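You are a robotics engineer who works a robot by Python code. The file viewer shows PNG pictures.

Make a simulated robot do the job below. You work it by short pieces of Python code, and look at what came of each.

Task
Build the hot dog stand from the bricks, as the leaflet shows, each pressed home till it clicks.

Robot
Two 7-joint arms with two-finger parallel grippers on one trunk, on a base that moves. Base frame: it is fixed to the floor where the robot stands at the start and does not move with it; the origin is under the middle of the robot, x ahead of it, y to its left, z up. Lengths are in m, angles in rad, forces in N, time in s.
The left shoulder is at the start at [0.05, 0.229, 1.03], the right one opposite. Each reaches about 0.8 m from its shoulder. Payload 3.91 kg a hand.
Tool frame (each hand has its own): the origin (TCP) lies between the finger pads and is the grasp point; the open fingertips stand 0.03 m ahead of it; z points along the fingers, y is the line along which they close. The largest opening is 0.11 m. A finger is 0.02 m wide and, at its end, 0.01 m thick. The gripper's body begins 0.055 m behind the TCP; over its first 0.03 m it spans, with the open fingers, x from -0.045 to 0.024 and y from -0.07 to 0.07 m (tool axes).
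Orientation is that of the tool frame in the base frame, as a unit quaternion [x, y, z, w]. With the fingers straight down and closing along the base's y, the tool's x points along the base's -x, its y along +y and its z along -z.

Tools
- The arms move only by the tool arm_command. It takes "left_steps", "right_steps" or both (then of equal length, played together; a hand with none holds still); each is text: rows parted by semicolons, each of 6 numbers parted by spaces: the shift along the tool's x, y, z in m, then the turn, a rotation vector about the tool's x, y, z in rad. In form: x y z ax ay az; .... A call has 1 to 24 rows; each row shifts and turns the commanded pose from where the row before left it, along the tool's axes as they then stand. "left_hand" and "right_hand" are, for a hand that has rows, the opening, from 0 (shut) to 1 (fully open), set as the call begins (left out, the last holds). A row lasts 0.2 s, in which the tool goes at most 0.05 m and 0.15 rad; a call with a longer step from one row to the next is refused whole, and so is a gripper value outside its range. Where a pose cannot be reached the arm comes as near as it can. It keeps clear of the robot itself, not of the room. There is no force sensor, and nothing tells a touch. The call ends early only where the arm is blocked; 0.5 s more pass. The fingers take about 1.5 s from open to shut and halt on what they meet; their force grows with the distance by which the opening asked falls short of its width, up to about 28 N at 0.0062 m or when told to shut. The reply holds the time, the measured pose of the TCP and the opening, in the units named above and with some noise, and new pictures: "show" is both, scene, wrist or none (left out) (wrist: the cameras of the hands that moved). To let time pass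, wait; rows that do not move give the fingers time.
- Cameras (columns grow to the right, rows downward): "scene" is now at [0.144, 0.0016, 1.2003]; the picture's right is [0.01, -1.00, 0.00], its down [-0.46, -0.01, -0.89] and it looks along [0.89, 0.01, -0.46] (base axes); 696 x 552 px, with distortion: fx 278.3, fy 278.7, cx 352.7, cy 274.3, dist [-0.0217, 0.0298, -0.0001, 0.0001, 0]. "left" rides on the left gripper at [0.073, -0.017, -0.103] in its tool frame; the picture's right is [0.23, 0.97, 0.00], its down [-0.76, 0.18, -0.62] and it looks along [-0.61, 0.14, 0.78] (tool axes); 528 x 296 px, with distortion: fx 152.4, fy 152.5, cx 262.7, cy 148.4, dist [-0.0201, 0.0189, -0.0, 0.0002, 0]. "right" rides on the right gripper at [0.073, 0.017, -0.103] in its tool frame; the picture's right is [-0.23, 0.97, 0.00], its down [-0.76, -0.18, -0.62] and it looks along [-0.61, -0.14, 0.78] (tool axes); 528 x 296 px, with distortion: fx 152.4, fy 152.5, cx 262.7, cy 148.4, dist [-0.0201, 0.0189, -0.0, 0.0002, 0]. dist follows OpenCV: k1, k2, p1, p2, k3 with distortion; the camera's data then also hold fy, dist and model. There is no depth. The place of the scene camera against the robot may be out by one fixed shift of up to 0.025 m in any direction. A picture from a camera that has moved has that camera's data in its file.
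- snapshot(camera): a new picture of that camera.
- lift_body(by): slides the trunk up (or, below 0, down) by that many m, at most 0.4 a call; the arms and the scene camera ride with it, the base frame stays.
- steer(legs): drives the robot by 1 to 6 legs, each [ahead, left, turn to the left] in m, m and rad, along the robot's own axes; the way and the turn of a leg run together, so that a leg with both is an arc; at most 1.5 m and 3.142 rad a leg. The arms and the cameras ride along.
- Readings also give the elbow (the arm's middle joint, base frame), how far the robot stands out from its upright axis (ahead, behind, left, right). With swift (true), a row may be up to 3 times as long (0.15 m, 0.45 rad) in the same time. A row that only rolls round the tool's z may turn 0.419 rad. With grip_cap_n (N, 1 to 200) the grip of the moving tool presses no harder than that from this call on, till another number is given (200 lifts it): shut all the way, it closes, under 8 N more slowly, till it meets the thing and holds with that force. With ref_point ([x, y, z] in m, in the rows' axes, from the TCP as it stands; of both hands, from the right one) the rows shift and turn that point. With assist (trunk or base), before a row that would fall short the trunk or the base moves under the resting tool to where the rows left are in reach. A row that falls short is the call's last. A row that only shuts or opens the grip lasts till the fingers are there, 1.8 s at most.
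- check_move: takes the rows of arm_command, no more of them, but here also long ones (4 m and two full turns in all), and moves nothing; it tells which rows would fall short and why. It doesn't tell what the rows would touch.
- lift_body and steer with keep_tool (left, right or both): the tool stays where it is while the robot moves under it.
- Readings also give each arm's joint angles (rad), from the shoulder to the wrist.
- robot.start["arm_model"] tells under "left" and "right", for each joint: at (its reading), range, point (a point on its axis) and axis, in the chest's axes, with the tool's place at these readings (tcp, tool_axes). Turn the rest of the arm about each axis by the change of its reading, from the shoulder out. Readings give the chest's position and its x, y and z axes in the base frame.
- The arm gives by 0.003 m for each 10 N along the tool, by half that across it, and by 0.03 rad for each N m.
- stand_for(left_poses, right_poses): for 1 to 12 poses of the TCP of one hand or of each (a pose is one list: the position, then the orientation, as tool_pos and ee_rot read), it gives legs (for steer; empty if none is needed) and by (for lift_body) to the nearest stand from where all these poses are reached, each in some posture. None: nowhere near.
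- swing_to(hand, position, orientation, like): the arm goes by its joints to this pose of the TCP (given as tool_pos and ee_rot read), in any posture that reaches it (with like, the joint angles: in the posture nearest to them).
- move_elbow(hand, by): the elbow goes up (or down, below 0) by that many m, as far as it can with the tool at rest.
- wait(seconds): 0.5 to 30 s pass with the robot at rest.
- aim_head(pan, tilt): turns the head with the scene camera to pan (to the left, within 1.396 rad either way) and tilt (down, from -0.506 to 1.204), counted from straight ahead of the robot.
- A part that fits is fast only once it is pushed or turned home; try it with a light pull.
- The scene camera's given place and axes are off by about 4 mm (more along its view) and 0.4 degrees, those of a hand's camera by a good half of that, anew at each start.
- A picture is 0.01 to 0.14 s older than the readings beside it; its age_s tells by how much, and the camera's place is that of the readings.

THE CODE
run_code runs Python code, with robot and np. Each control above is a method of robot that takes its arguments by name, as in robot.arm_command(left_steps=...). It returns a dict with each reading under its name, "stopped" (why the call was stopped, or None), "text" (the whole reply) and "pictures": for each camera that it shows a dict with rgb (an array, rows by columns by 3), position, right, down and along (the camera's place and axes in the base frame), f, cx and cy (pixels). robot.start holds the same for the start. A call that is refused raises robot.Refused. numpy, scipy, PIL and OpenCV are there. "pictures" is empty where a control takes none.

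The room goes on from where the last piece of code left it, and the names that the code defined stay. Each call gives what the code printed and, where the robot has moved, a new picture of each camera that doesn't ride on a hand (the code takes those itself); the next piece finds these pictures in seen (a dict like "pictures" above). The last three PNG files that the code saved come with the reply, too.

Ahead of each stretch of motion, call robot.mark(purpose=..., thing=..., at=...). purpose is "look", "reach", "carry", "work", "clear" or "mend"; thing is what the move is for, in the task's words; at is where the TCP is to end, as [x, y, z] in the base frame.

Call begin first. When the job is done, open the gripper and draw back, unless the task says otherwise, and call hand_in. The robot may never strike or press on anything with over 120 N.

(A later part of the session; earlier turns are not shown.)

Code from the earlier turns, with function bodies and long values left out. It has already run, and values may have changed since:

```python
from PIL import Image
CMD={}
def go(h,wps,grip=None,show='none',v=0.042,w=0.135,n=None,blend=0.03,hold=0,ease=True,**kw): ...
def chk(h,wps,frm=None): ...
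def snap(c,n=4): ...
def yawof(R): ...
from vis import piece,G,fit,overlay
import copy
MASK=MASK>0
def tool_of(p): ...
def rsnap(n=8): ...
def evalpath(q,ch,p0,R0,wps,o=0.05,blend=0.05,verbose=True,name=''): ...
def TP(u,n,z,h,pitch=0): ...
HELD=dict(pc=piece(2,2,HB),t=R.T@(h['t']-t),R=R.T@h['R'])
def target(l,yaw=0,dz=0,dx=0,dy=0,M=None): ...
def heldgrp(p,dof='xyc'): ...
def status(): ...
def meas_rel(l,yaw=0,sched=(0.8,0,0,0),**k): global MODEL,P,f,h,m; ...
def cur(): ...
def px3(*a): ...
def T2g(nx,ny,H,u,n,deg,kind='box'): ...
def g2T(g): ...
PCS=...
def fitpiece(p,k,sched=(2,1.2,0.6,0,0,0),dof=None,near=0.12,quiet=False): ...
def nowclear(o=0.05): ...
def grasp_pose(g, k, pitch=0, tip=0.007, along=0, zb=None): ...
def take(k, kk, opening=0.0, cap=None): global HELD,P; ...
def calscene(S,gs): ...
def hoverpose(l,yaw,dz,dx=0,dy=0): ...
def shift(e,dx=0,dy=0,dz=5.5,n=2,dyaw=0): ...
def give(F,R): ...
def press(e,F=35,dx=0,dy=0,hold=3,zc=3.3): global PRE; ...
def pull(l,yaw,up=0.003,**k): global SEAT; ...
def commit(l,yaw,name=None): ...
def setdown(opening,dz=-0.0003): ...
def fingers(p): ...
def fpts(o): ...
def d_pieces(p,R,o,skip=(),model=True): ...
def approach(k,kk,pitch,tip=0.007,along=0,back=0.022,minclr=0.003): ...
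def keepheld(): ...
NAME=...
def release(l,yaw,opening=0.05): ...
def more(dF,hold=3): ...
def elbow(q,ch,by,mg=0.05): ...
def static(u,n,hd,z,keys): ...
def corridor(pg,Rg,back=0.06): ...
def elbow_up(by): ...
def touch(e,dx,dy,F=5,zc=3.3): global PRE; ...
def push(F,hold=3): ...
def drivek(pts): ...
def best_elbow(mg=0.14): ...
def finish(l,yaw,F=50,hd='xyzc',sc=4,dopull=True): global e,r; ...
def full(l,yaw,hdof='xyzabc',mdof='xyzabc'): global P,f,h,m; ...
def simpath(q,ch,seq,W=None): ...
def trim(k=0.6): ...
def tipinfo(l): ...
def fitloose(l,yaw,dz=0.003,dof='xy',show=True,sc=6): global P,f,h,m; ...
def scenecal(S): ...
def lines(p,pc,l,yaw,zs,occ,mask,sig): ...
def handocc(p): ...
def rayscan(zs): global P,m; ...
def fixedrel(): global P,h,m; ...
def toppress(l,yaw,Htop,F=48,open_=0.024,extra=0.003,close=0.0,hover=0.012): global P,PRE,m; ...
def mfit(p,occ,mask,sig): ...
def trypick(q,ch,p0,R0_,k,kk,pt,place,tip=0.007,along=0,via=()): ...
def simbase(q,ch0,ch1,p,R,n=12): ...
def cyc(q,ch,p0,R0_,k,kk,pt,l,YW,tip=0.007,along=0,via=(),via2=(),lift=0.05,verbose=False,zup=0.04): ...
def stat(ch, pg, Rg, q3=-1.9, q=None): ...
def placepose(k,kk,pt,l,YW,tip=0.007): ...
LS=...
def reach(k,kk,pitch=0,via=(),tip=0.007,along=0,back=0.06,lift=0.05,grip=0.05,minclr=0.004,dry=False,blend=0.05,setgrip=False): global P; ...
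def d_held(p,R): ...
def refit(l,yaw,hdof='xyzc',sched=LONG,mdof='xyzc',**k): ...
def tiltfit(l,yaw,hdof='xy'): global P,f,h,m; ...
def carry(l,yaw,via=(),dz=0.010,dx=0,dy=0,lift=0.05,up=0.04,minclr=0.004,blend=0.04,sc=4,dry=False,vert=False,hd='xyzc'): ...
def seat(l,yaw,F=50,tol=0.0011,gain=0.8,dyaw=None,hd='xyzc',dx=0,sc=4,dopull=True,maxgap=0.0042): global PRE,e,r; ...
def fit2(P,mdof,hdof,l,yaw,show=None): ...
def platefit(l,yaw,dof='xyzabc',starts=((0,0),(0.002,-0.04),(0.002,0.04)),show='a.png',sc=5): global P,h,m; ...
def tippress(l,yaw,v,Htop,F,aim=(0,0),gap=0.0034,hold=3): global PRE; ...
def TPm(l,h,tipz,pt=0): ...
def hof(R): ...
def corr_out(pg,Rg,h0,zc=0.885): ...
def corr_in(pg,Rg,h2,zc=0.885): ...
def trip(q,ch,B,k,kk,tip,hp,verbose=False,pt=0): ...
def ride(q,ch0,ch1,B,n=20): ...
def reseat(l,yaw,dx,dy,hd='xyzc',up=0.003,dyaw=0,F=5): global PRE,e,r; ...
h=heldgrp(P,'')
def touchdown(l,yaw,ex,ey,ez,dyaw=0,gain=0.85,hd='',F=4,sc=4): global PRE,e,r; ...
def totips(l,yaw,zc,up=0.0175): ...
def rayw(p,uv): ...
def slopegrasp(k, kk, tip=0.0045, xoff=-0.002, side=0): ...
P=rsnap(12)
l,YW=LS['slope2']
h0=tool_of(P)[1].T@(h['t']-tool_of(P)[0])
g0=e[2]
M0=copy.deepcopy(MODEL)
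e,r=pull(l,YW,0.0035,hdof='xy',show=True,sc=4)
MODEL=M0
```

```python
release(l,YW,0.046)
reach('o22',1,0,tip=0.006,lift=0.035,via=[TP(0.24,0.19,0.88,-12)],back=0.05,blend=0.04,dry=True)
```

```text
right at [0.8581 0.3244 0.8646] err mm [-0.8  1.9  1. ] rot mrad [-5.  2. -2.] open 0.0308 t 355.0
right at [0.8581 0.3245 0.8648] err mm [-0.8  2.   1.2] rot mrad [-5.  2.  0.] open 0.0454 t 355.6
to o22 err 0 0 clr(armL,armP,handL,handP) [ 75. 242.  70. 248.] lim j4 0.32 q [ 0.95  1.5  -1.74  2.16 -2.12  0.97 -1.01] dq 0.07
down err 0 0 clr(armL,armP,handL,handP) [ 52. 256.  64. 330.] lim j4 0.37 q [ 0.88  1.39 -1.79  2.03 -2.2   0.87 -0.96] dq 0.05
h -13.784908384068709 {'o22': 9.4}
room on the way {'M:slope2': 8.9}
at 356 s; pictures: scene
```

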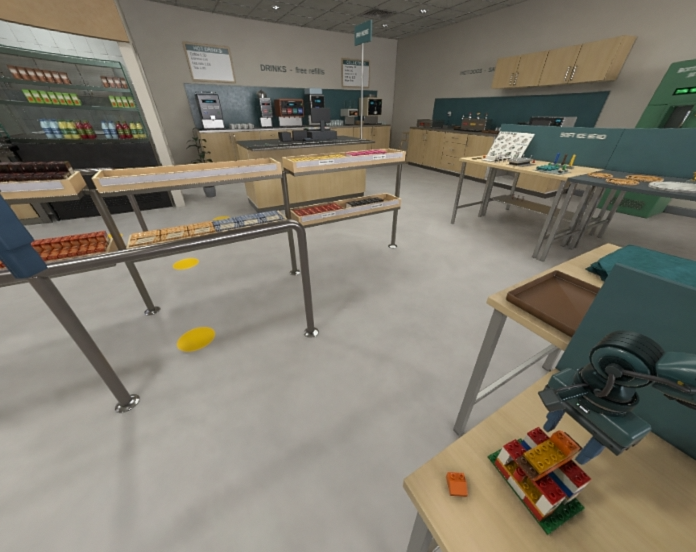

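```python
reach('o22',1,0,tip=0.006,lift=0.038,via=[TP(0.24,0.19,0.88,-12)],back=0.05,blend=0.04)
fitpiece(P,'o22',sched=(0.6,0,0,0,0,0))
Image.fromarray(P['rgb']).resize((1056,592),Image.LANCZOS).save('b.png')
P=approach('o22',1,0,tip=0.006);status();nowclear()
take('o22',1)
t_,R_=tool_of(P)
for dof in('xyc','xyzc'):
    hh=heldgrp(P,dof);fit(P,[hh,fingers(P)],MASK,sched=(0.6,0,0,0,0,0,0));print(dof,R_.T@(hh['t']-t_)*1e3,yawof((R_@HELD['R']).T@hh['R'])*1e3)
l,YW=LS['o22']
carry(l,YW,via=[TP(0.235,0.18,0.875,-12)],lift=0.07,up=0.022,dz=0.010,dy=-0.004,blend=0.04,dry=True)
```

```text
to o22 err 0 0 clr(armL,armP,handL,handP) [ 75. 242.  70. 248.] lim j4 0.32 q [ 0.95  1.5  -1.74  2.16 -2.12  0.97 -1.01] dq 0.07
down err 0 0 clr(armL,armP,handL,handP) [ 52. 256.  64. 330.] lim j4 0.37 q [ 0.88  1.39 -1.79  2.03 -2.2   0.87 -0.96] dq 0.05
h -13.784908384068709 {'o22': 9.4}
room on the way {'M:slope2': 11.4}
right at [0.748  0.2043 0.8069] err mm [-0.9 -1.6  0.9] rot mrad [-4.  1. -3.] open 0.0454 t 357.4
t 357.4 err [-0.9 -1.6  0.9] [-4.  1. -3.] q [0.902, 1.501, -1.688, 2.166, -2.115, 0.981, -1.016] chest [0.3042, 0.2619, 1.2008]
clear now (armL,armP,handL,handP) [ 75. 269.  69. 330.]
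o22 [0.2651 0.165 ] -12.5 z 0.7200 cost 0.57 step 0.21
o22 [0.2651 0.165 ] -12.5 z 0.7200 cost 0.57 step 0.01
 err 0 0 clr(armL,armP,handL,handP) [ 51. 256.  64. 330.] lim j4 0.37 q [ 0.83  1.39 -1.74  2.03 -2.2   0.87 -0.99] dq 0.05
finger room {'o22': 7.0}
right at [0.7481 0.2051 0.757 ] err mm [-1.2 -0.1  1. ] rot mrad [-3.  3. -2.] open 0.0454 t 358.6
o22 [0.2643 0.1651] -12.5 z 0.7200 cost 0.85 step 0.08
in tool [-1.   1.5 37. ]
t 358.6 err [-1.2 -0.1  1. ] [-3.  3. -2.] q [0.902, 1.389, -1.813, 2.033, -2.196, 0.869, -0.981] chest [0.3042, 0.2619, 1.2006]
clear now (armL,armP,handL,handP) [ 52. 256.  64. 330.]
right at [0.7481 0.2052 0.7571] err mm [-1.2  0.   1.1] rot mrad [-3.  3. -2.] open 0.0305 t 359.4
o22 [0.2655 0.165 ] -12.3 z 0.7200 cost 0.73 step 0.11
yaw vs hand mrad 5.9
in tool [-1.09  0.28 37.1 ]
xyc [-1.0848  0.28   37.098 ] 5.933611025673101
xyzc [-0.8426  0.3635 36.6499] 6.721374740597335
carry err 0 0 clr(armL,armP,handL,handP) [ 56. 241.  64. 285.] lim j4 0.29 q [ 1.2   1.2  -1.56  1.88 -1.81  1.3  -1.25] dq 0.06
h -7.6649864714503355 room at seat {'M:o26': 15.6, 'M:brown': 9.4, 'M:yp3': 4.0, 'M:slope2': 7.4}
load room on the way {'M:slope2': 7.5} fingers {'M:slope2': 19.4} leaflet 109 panel 316
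at 359 s; pictures: scene, b.png, a.png
```

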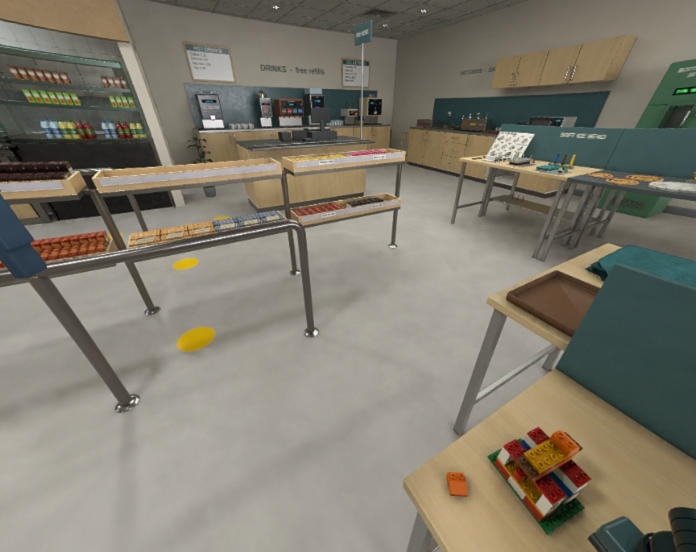

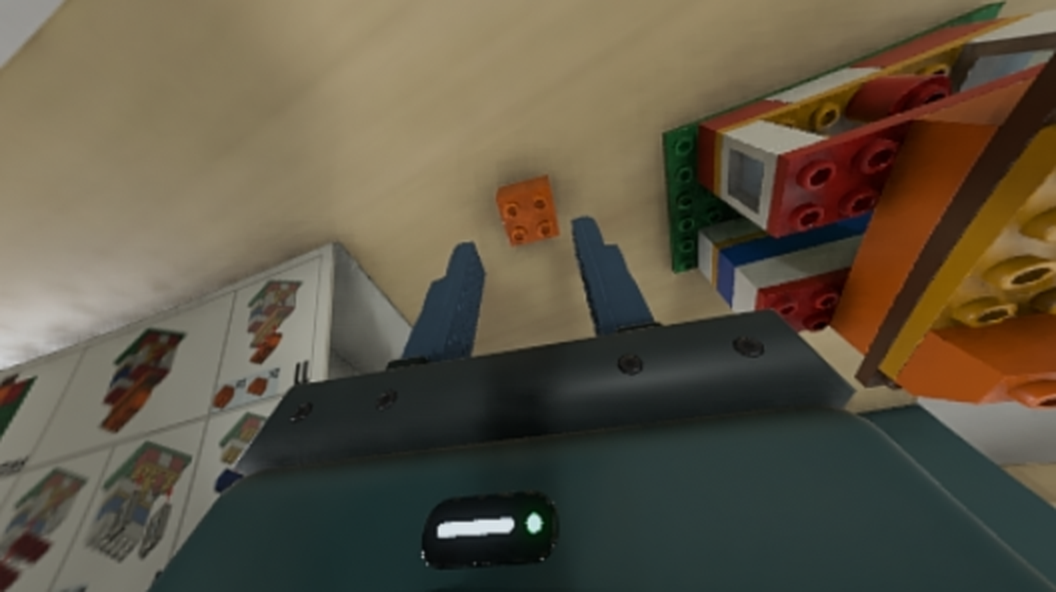

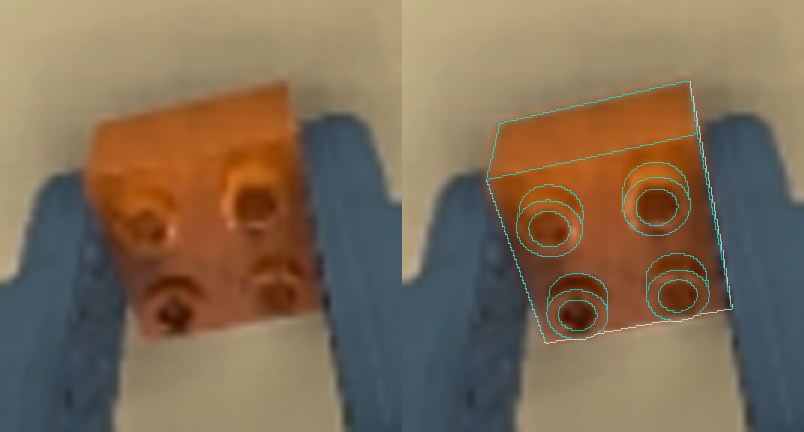

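```python
HELD['t']=np.array([-0.00083,0.0003,0.0366])
e,r=carry(l,YW,via=[TP(0.235,0.18,0.875,-12)],lift=0.07,up=0.022,dz=0.009,dy=-0.004,blend=0.04,hd='')
fit2(P,'xyzabc','',l,YW);fit2(P,'xyzc','xyzc',l,YW);
```

```text
carry err 0 0 clr(armL,armP,handL,handP) [ 56. 241.  64. 285.] lim j4 0.29 q [ 1.2   1.2  -1.57  1.87 -1.81  1.29 -1.25] dq 0.06
h -7.6649864714503355 room at seat {'M:o26': 15.1, 'M:brown': 9.0, 'M:yp3': 3.7, 'M:slope2': 7.2}
load room on the way {'M:slope2': 7.1} fingers {'M:slope2': 18.5} leaflet 109 panel 316
right at [0.8225 0.3345 0.8737] err mm [-1.7 -0.1 -0.7] rot mrad [0. 2. 1.] open 0.0305 t 361.4
t 361.4 err [-1.7 -0.1 -0.7] [0. 2. 1.] q [1.22, 1.197, -1.585, 1.874, -1.798, 1.29, -1.25] chest [0.3032, 0.2624, 1.1975]
model [0.8278 0.3331 0.7194] yaw -1.9087 | held in tool [-0.83  0.3  36.6 ] | cost 0.82 step 0.01
   off target mm [ 0.34 -4.73  8.95] rot mrad [-2.2 -0.3 -5.9]
xyzabc  cost 0.787 tilt [-2.3 -8.4 -0. ]   off target mm [ 0.72 -4.78  8.74] rot mrad [ 0.1  8.1 -5.7]
xyzc xyzc cost 0.839 tilt [ 0.  0. -0.]   off target mm [ 0.15 -5.27  9.59] rot mrad [-2.2 -0.3  0.9]
at 361 s; pictures: scene, a.png
```

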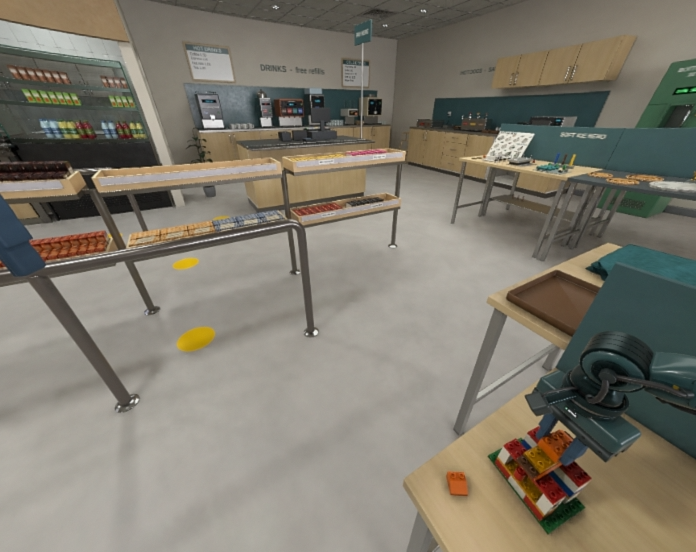

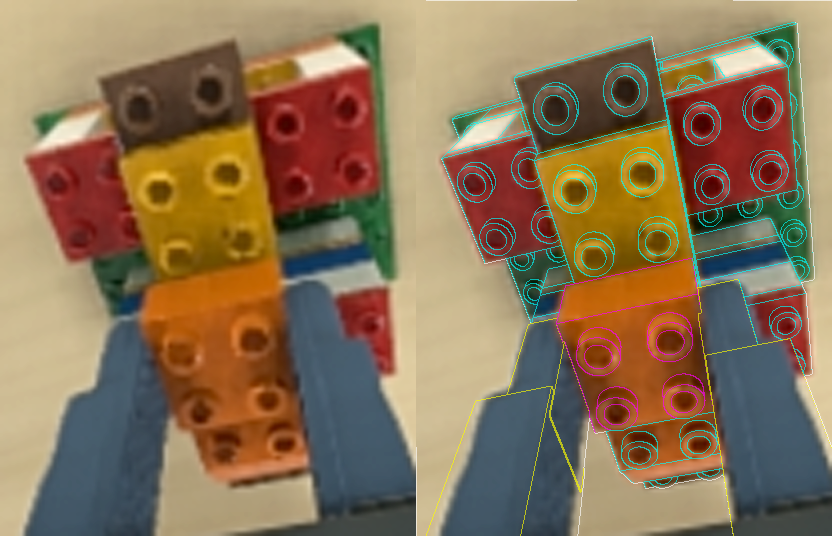

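```python
touchdown(l,YW,0.45,-4.8,9.0,gain=0.93,dyaw=0.003);fit2(P,'xyzc','xyzc',l,YW);status()
```

```text
right at [0.8273 0.3339 0.8682] err mm [-1.2  0.4  0.7] rot mrad [ 0.  2. -2.] open 0.0305 t 362.3
model [0.8279 0.3333 0.7187] yaw -1.9116 | held in tool [-0.83  0.3  36.6 ] | cost 0.82 step 0.01
   off target mm [-0.51 -0.06  4.13] rot mrad [-2.2 -0.3 -3. ]
xyzabc  cost 0.776 tilt [-2.2 -8.7 -0. ]   off target mm [-0.18 -0.11  3.97] rot mrad [ 0.   8.4 -3. ]
xyzc xyzc cost 0.831 tilt [ 0.  0. -0.]   off target mm [-0.84 -1.04  5.69] rot mrad [-2.2 -0.3 -4.4]
t 362.3 err [-1.2  0.4  0.7] [ 0.  2. -2.] q [1.21, 1.196, -1.587, 1.854, -1.799, 1.276, -1.265] chest [0.3029, 0.2624, 1.1976]
at 362 s; pictures: scene, a.png
```

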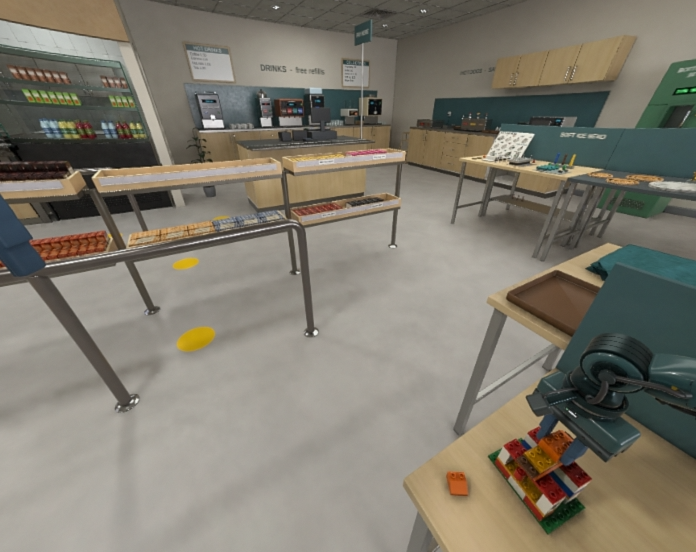

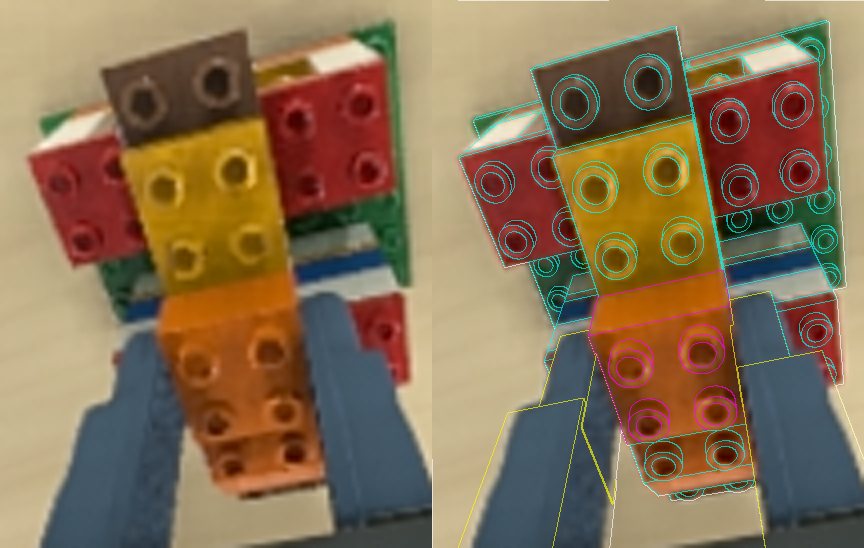

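```python
e,r=refit(l,YW,hdof='xy');h0=tool_of(P)[1].T@(h['t']-tool_of(P)[0]);g0=e[2]
robot.mark(purpose='work',thing=NAME[HELD['name']],at=hoverpose(l,YW,0)[0].tolist())
push(47,hold=3);e,r=refit(l,YW,hdof='xy',show=True,sc=4);sh=(tool_of(P)[1].T@(h['t']-tool_of(P)[0])-h0)*1e3;print('image shift in hand',sh,'drop',(g0-e[2])*1e3)
status()
if g0-e[2]>0.0028 and abs(sh[0])<0.5:
    M0=copy.deepcopy(MODEL)
    e,r=pull(l,YW,0.0035,hdof='xy',show=True,sc=4);tiltfit(l,YW);MODEL=M0
```

```text
model [0.8279 0.3333 0.7187] yaw -1.9116 | held in tool [-0.75  0.43 36.6 ] | cost 0.85 step 0.0
   off target mm [-0.64 -0.15  4.12] rot mrad [-2.2 -0.3 -3. ]
right at [0.8281 0.3335 0.8656] err mm [-0.4  0.  11. ] rot mrad [-0. -2. -6.] open 0.0305 t 363.6
model [0.8289 0.3328 0.7196] yaw -1.9155 | held in tool [-0.59  0.4  36.6 ] | cost 0.82 step 0.01
   off target mm [-0.64 -0.34  0.61] rot mrad [ 1.8  0.4 -3. ]
image shift in hand [ 0.1547 -0.0248 -0.0003] drop 3.51005742177371
t 363.6 err [-0.4  0.  11. ] [-0. -2. -6.] q [1.201, 1.187, -1.587, 1.843, -1.805, 1.269, -1.267] chest [0.3026, 0.2615, 1.1983]
right at [0.8287 0.3333 0.8694] err mm [ 0.1 -0.2  0.3] rot mrad [ 2.  2. -4.] open 0.0305 t 364.6
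model [0.8292 0.3328 0.7234] yaw -1.9134 | held in tool [-0.5   0.41 36.6 ] | cost 0.84 step 0.0
   off target mm [-0.57 -0.28  0.57] rot mrad [-2.5  1.7 -3.1]
   off target mm [-0.33 -0.42  0.46] rot mrad [ 2.6  9.  -3.1]
cost 0.79 model [0.8286 0.3325 0.7235] tilt [-5.1 -7.3 -0. ] gap along ray -0.08 seat lifted 3.5
at 365 s; pictures: scene, a.png
```

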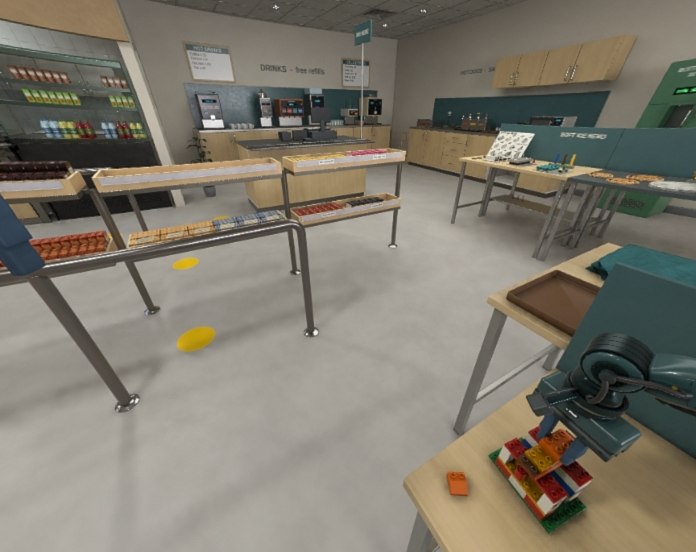

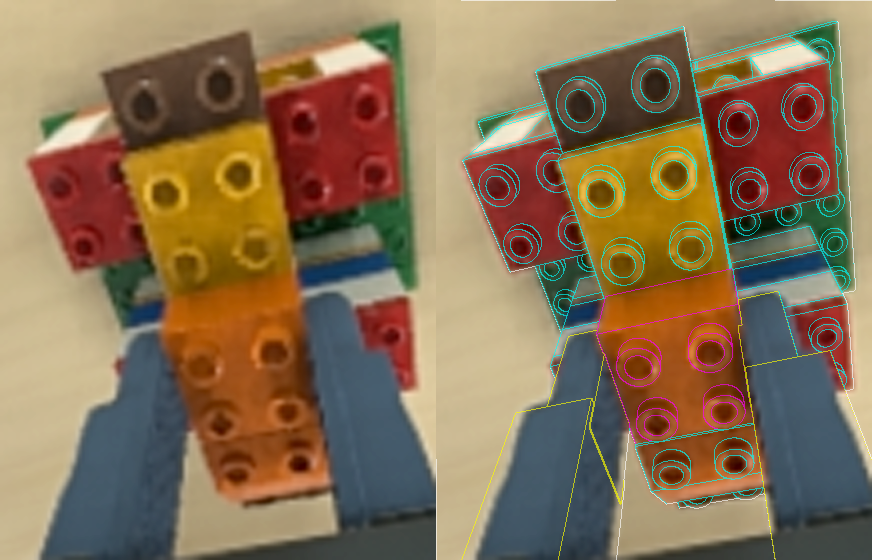

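```python
release(l,YW,0.046)
reach('slope1',2,0,tip=0.0045,along=0.002,lift=0.036,via=[TP(0.065,0.10,0.875,45)],back=0.05,blend=0.04,dry=True)
pg,Rg=grasp_pose(PCS['slope1'],2,0,0.0045,0.002);p0,R0_=CMD['right']
chk('right',[(p0+[0,0,0.036],R0_),TP(0.065,0.10,0.875,45),(pg+[0,0,0.05],Rg),(pg,Rg)]);
```

```text
right at [0.8276 0.3329 0.8665] err mm [-1.  -0.6  1.2] rot mrad [ 2.  2. -4.] open 0.0305 t 365.0
right at [0.8274 0.3353 0.8668] err mm [-1.2  1.8  1.5] rot mrad [-2.  2. -0.] open 0.0455 t 365.8
to slope1 err 0 0 clr(armL,armP,handL,handP) [ 88. 239. 213. 280.] lim j4 0.55 q [ 1.15  0.79 -1.71  1.82 -1.99  1.23 -1.97] dq 0.05
down err 0 0 clr(armL,armP,handL,handP) [ 82. 254. 289. 403.] lim j4 0.71 q [ 1.07  0.73 -1.75  1.7  -2.04  1.14 -1.99] dq 0.04
h 57.720413906841074 {'slope1': 9.3}
room on the way {'M:o22': 12.8}
every row is in reach
at 366 s; pictures: scene
```

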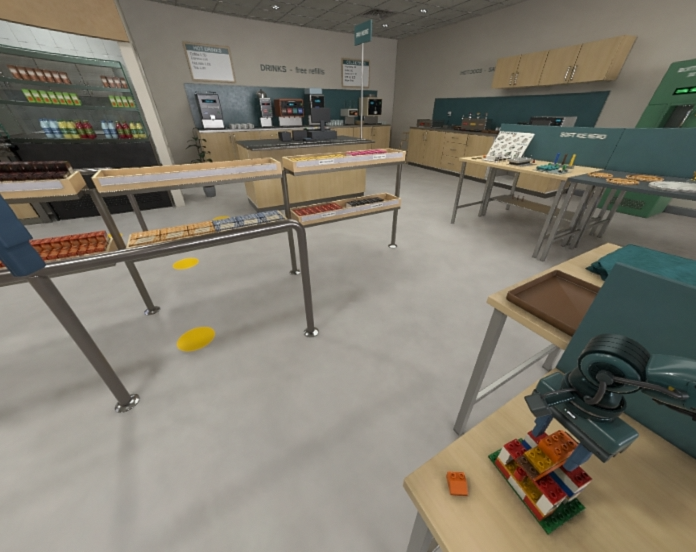

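```python
reach('slope1',2,0,tip=0.0045,along=0.002,lift=0.036,via=[TP(0.065,0.10,0.875,45)],back=0.05,blend=0.04)
fitpiece(P,'slope1',sched=(1,0.6,0,0,0,0,0))
Image.fromarray(overlay(P,[PCS['slope1']],sc=9,pad=10)).save('a.png')
Image.fromarray(P['rgb']).resize((1056,592),Image.LANCZOS).save('b.png')
```

```text
to slope1 err 0 0 clr(armL,armP,handL,handP) [ 88. 239. 213. 280.] lim j4 0.55 q [ 1.15  0.79 -1.71  1.82 -1.99  1.23 -1.97] dq 0.05
down err 0 0 clr(armL,armP,handL,handP) [ 82. 254. 289. 403.] lim j4 0.71 q [ 1.07  0.73 -1.75  1.7  -2.04  1.14 -1.99] dq 0.04
h 57.720413906841074 {'slope1': 9.3}
room on the way {'M:o22': 12.8}
right at [0.7098 0.4296 0.8039] err mm [-1.   0.3 -0.6] rot mrad [-4.  5. -6.] open 0.0455 t 368.5
t 368.5 err [-1.   0.3 -0.6] [-4.  5. -6.] q [1.14, 0.787, -1.703, 1.819, -1.986, 1.239, -1.976] chest [0.304, 0.2627, 1.2005]
clear now (armL,armP,handL,handP) [ 89. 253. 295. 404.]
slope1 [0.059  0.0793] -32.5 z 0.7200 cost 0.66 step 0.03
slope1 [0.059  0.0793] -32.5 z 0.7200 cost 0.66 step 0.01
at 368 s; pictures: scene, a.png, b.png
```

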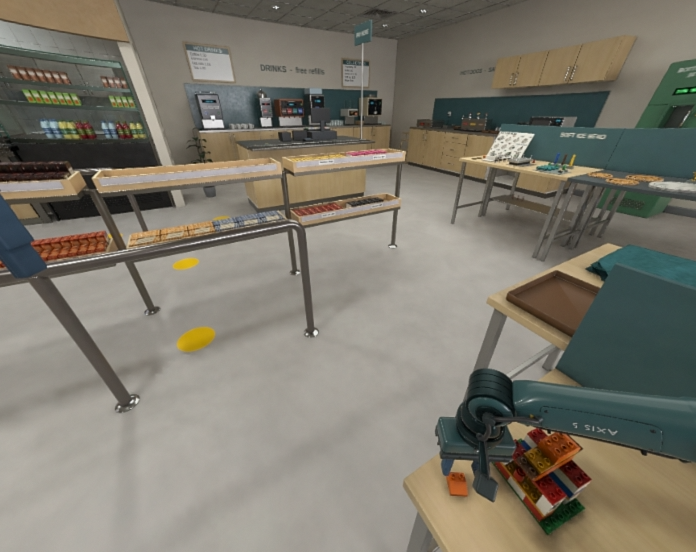

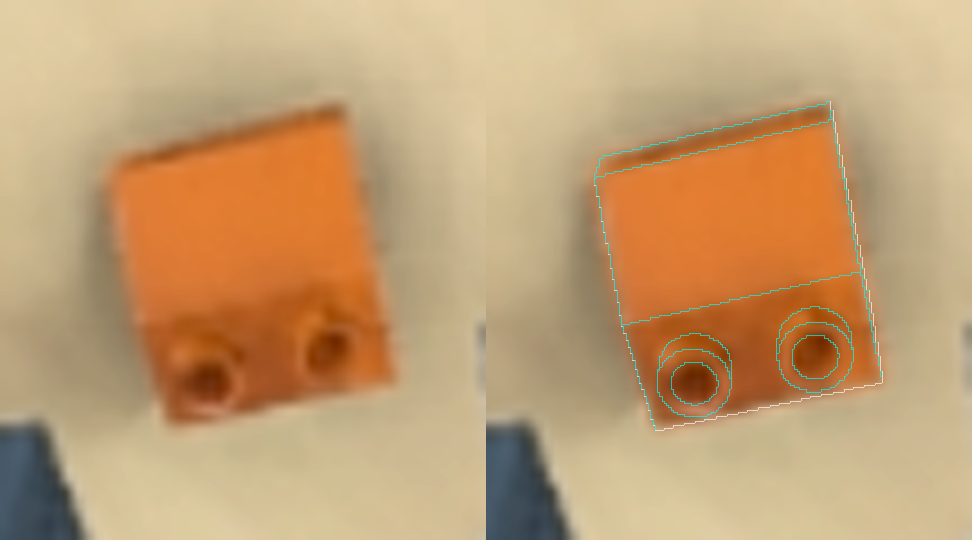

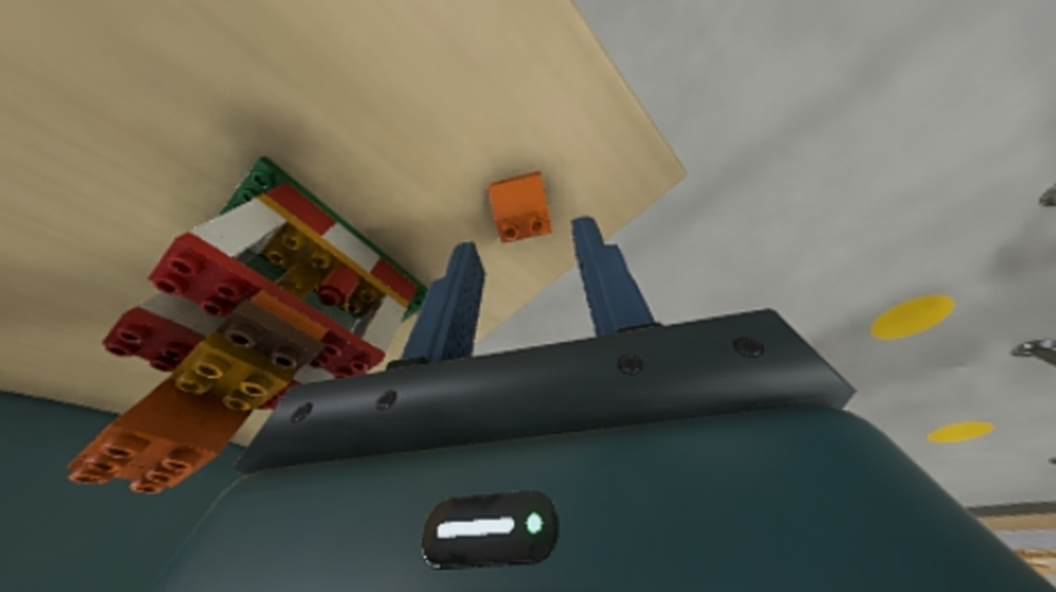

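```python
P=approach('slope1',2,0,tip=0.0045,along=0.0015);status();nowclear()
take('slope1',2)
t_,R_=tool_of(P)
for dof in('xyc','xyzc'):
    hh=heldgrp(P,dof);fit(P,[hh,fingers(P)],MASK,sched=(0.6,0,0,0,0,0,0));print(dof,R_.T@(hh['t']-t_)*1e3,yawof((R_@HELD['R']).T@hh['R'])*1e3)
l,YW=LS['slope1']
carry(l,YW,via=[TP(0.07,0.095,0.875,40)],lift=0.07,up=0.02,dz=0.009,dy=-0.004,blend=0.04,dry=True)
print('slope runs down toward (model axes)',MODEL['R'].T@target(l,YW)[0][:,0])
```

```text
err 0 0 clr(armL,armP,handL,handP) [ 80. 254. 285. 403.] lim j4 0.70 q [ 1.06  0.75 -1.74  1.72 -2.06  1.14 -1.98] dq 0.04
finger room {'slope1': 7.1}
right at [0.7085 0.4266 0.7542] err mm [-1.1  0.8 -0.3] rot mrad [-4.  5. -2.] open 0.0455 t 369.5
slope1 [0.0576 0.0784] -32.3 z 0.7200 cost 0.88 step 0.87
in tool [ 0.4  0.1 34.2]
t 369.5 err [-1.1  0.8 -0.3] [-4.  5. -2.] q [1.056, 0.744, -1.737, 1.71, -2.051, 1.143, -1.991] chest [0.304, 0.2628, 1.2005]
clear now (armL,armP,handL,handP) [ 80. 262. 286. 404.]
right at [0.7082 0.4265 0.7541] err mm [-1.4  0.7 -0.4] rot mrad [-4.  5. -2.] open 0.0308 t 370.3
slope1 [0.0575 0.0783] -32.3 z 0.7200 cost 0.73 step 0.42
yaw vs hand mrad 6.1
in tool [ 0.15  0.14 34.1 ]
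xyc [ 0.1489  0.1561 34.1017] 5.452173897596229
xyzc [-0.1146  0.1009 34.5492] 5.681085359447005
carry err 0 0 clr(armL,armP,handL,handP) [ 80. 239. 218. 314.] lim j4 0.52 q [ 1.17  1.17 -1.56  1.95 -1.85  1.3  -1.15] dq 0.07
h -7.670924722906194 room at seat {'M:o26': 12.8, 'M:brown': 6.8, 'M:yp3': 3.2, 'M:o22': 6.1}
load room on the way {'M:yp3': 18.5, 'M:o22': 10.9} fingers {'M:o22': 18.9} leaflet 257 panel 348
slope runs down toward (model axes) [ 0. -1.  0.]
at 370 s; pictures: scene, a.png
```

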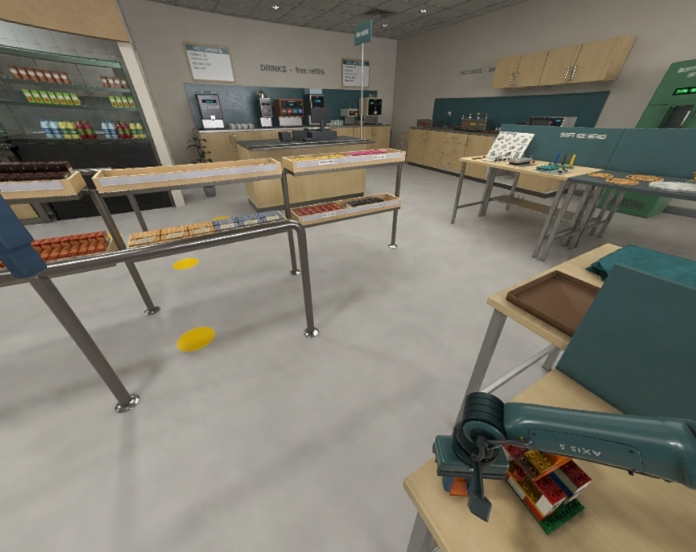

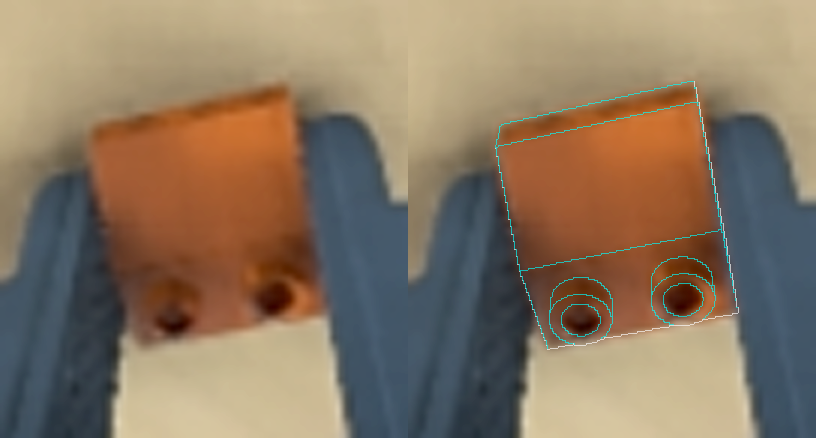

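```python
HELD['t']=np.array([-0.00005,0.00012,0.0345])
e,r=carry(l,YW,via=[TP(0.07,0.095,0.875,40)],lift=0.07,up=0.02,dz=0.009,dy=-0.004,blend=0.04,hd='')
fit2(P,'xyzabc','',l,YW);fit2(P,'xyzc','xyzc',l,YW);
```

```text
carry err 0 0 clr(armL,armP,handL,handP) [ 80. 239. 218. 315.] lim j4 0.52 q [ 1.17  1.17 -1.56  1.95 -1.85  1.3  -1.15] dq 0.07
h -7.670924722906194 room at seat {'M:o26': 13.1, 'M:brown': 7.1, 'M:yp3': 3.2, 'M:o22': 6.3}
load room on the way {'M:yp3': 18.3, 'M:o22': 10.9} fingers {'M:o22': 19.3} leaflet 257 panel 348
right at [0.7942 0.3438 0.8727] err mm [-0.9 -1.   0.4] rot mrad [-3.  4.  1.] open 0.0308 t 373.2
t 373.2 err [-0.9 -1.   0.4] [-3.  4.  1.] q [1.18, 1.168, -1.555, 1.946, -1.838, 1.311, -1.148] chest [0.3036, 0.2635, 1.1983]
model [0.8286 0.3318 0.72  ] yaw -1.9103 | held in tool [-0.05  0.12 34.5 ] | cost 0.70 step 0.02
   off target mm [ 0.18 -4.74  9.41] rot mrad [-3.2 -4.1 -4.3]
xyzabc  cost 0.635 tilt [-5.2 -8.4 -0. ]   off target mm [ 0.63 -5.04  9.33] rot mrad [ 1.9  4.2 -1.8]
xyzc xyzc cost 0.659 tilt [ 0.  0. -0.]   off target mm [-0.31 -6.11 11.61] rot mrad [-3.2 -4.1 -6.3]
at 373 s; pictures: scene, a.png
```

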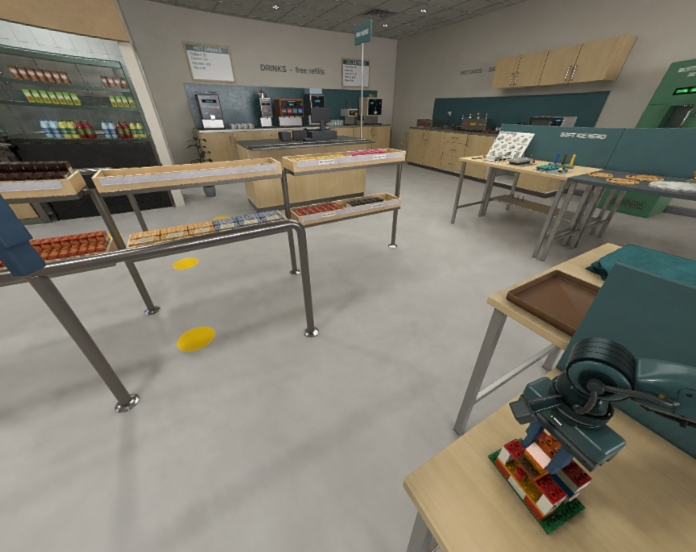

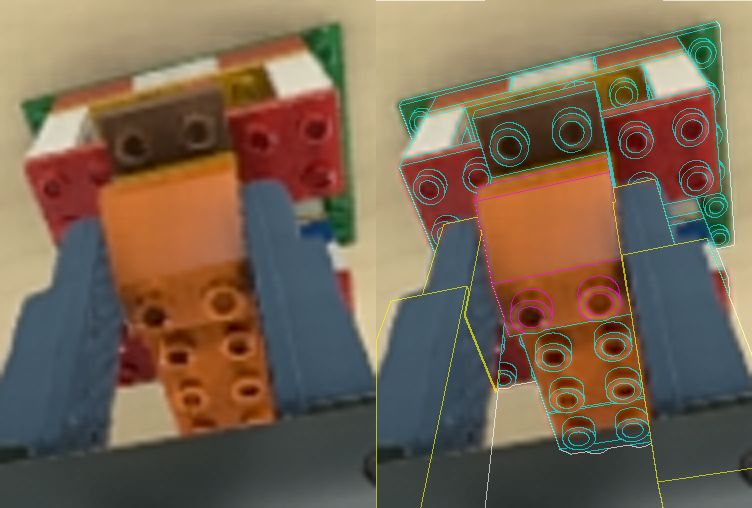

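```python
touchdown(l,YW,0.4,-4.9,9.35,gain=0.93);status()
```

```text
right at [0.7995 0.3433 0.8658] err mm [-0.  -0.3  0.8] rot mrad [-3.  4.  1.] open 0.0308 t 374.0
model [0.8291 0.3324 0.7193] yaw -1.9137 | held in tool [-0.05  0.12 34.5 ] | cost 0.75 step 0.03
   off target mm [-0.31  0.22  3.16] rot mrad [-3.2 -4.1 -0.8]
xyzabc  cost 0.698 tilt [-4.8 -7.8 -0. ]   off target mm [ 0.05 -0.04  3.1 ] rot mrad [1.6 3.7 0.9]
t 374.0 err [-0.  -0.3  0.8] [-3.  4.  1.] q [1.169, 1.164, -1.557, 1.922, -1.841, 1.295, -1.168] chest [0.3034, 0.2634, 1.1983]
at 374 s; pictures: scene, a.png
```

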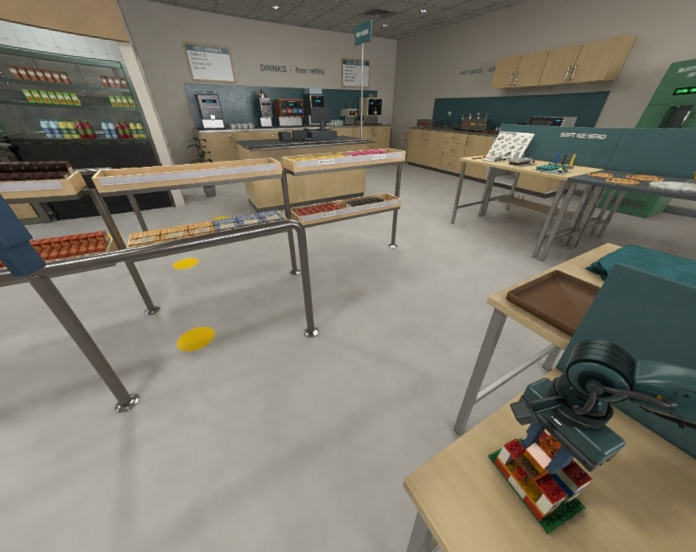

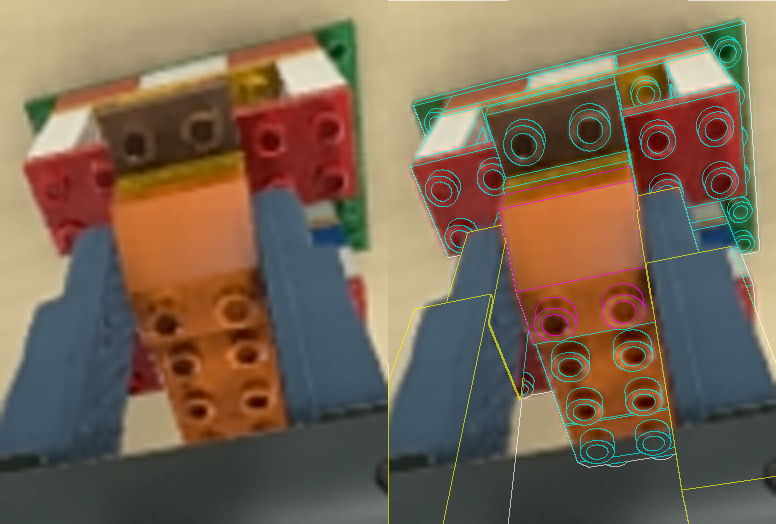

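```python
e,r=refit(l,YW,hdof='xy');h0=tool_of(P)[1].T@(h['t']-tool_of(P)[0]);g0=e[2]
robot.mark(purpose='work',thing=NAME[HELD['name']],at=hoverpose(l,YW,0)[0].tolist())
push(48,hold=3);e,r=refit(l,YW,hdof='xy',show=True,sc=4);sh=(tool_of(P)[1].T@(h['t']-tool_of(P)[0])-h0)*1e3;print('image shift in hand',sh,'drop',(g0-e[2])*1e3)
status()
if g0-e[2]>0.0028 and abs(sh[0])<0.5:
    M0=copy.deepcopy(MODEL)
    e,r=pull(l,YW,0.0035,hdof='xy',show=True,sc=4);tiltfit(l,YW);MODEL=M0
```

```text
model [0.8291 0.3324 0.7194] yaw -1.9137 | held in tool [ 0.08  0.38 34.5 ] | cost 0.71 step 0.0
   off target mm [-0.57  0.1   3.15] rot mrad [-3.2 -4.1 -0.8]
right at [0.7986 0.3434 0.8628] err mm [-0.9 -0.2 11. ] rot mrad [-4. -3.  3.] open 0.0308 t 375.2
model [0.8288 0.3323 0.7196] yaw -1.9108 | held in tool [-0.02  0.37 34.5 ] | cost 0.71 step 0.01
   off target mm [-0.7  -0.17 -0.13] rot mrad [ 4.7 -2.8 -1.8]
image shift in hand [-0.0946 -0.0179 -0.0007] drop 3.2786091844685394
t 375.2 err [-0.9 -0.2 11. ] [-4. -3.  3.] q [1.159, 1.159, -1.559, 1.913, -1.85, 1.288, -1.166] chest [0.302, 0.2621, 1.1978]
right at [0.7984 0.3442 0.8659] err mm [-1.1  0.6 -0.4] rot mrad [-2.  6.  1.] open 0.0308 t 376.2
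model [0.8277 0.3333 0.723 ] yaw -1.9129 | held in tool [ 0.12  0.29 34.5 ] | cost 0.74 step 0.05
   off target mm [-0.61  0.27 -0.38] rot mrad [-5.2 -4.5 -1.7]
   off target mm [-0.13 -0.2  -0.27] rot mrad [3.9 6.7 0.7]
cost 0.64 model [0.8269 0.3327 0.7226] tilt [ -9.1 -11.2  -0.1] gap along ray -0.49 seat lifted 2.9
at 376 s; pictures: scene, a.png
```

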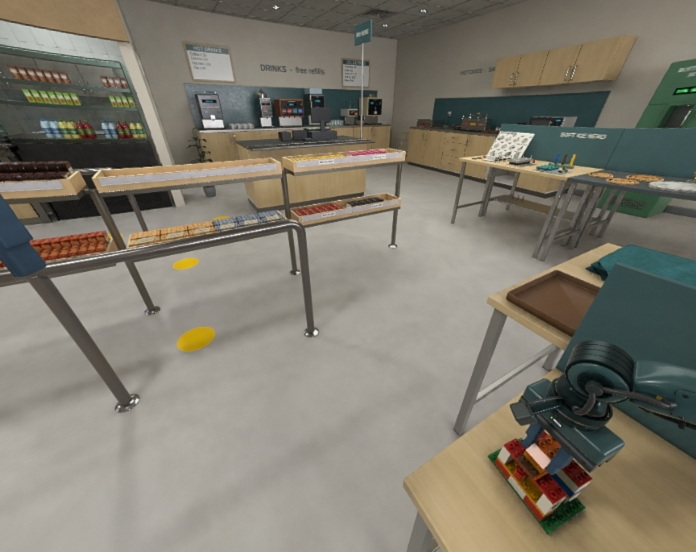

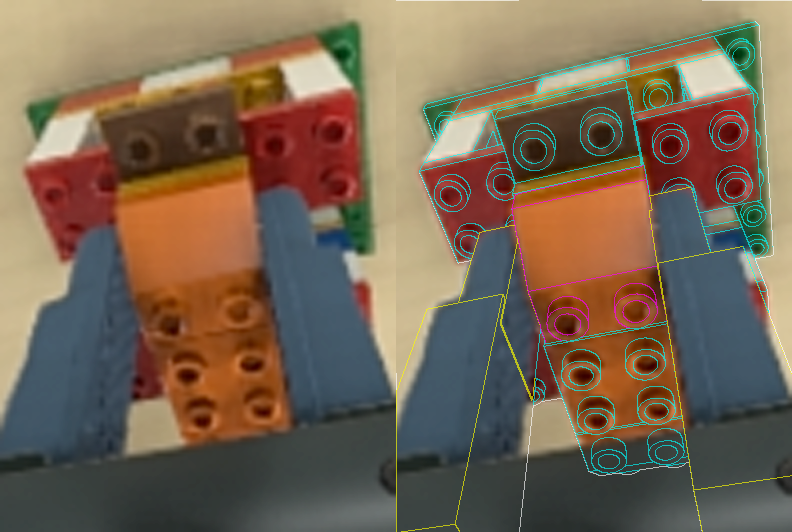

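```python
release(l,YW,0.048)
p0,R0_=CMD['right'];Fp=TP(0.25,0.13,0.93,-8)
w=[(p0+[0,0,0.045],R0_),Fp]
_,inf=evalpath(*cur(),w,o=0.11,blend=0.03,name='back');print([d_pieces(*s,0.06) for s in inf['seq'][:6]])
c_=chk('right',w)
assert inf['C'].min()>0.02 and inf['e']<0.001
robot.mark(purpose='clear',thing='hot dog stand',at=Fp[0].tolist())
go('right',w,blend=0.03,grip=0.11);status();nowclear(0.11)
P=rsnap(16);S=snap('scene',24)
Image.fromarray(P['rgb']).resize((1584,888),Image.LANCZOS).save('b.png')
Image.fromarray(S['rgb'][410:550,470:610]).resize((980,980),Image.LANCZOS).save('s.png')
```

```text
right at [0.7985 0.3445 0.8629] err mm [-1.   0.9  0.4] rot mrad [-1.  2.  1.] open 0.0308 t 376.7
right at [0.8    0.3452 0.8624] err mm [ 0.5  1.6 -0.1] rot mrad [-1.  2.  1.] open 0.0476 t 377.2
back err 0 0 clr(armL,armP,handL,handP) [ 87. 239. 111. 310.] lim j4 0.04 q [ 1.21  1.63 -1.58  2.47 -1.85  1.32 -1.08] dq 0.07
[{'M:yp3': 18.3, 'M:o22': 14.7, 'M:slope1': 13.4}, {'M:o22': 18.8, 'M:slope1': 17.8}, {}, {}, {}, {}]
every row is in reach
right at [0.7179 0.2287 0.9309] err mm [-0.3  1.4  0.9] rot mrad [3. 4. 1.] open 0.1098 t 378.8
t 378.8 err [-0.3  1.4  0.9] [3. 4. 1.] q [1.169, 1.637, -1.538, 2.468, -1.843, 1.321, -1.089] chest [0.3041, 0.2615, 1.1989]
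clear now (armL,armP,handL,handP) [142. 290. 112. 366.]
at 379 s; pictures: scene, b.png, s.png
```

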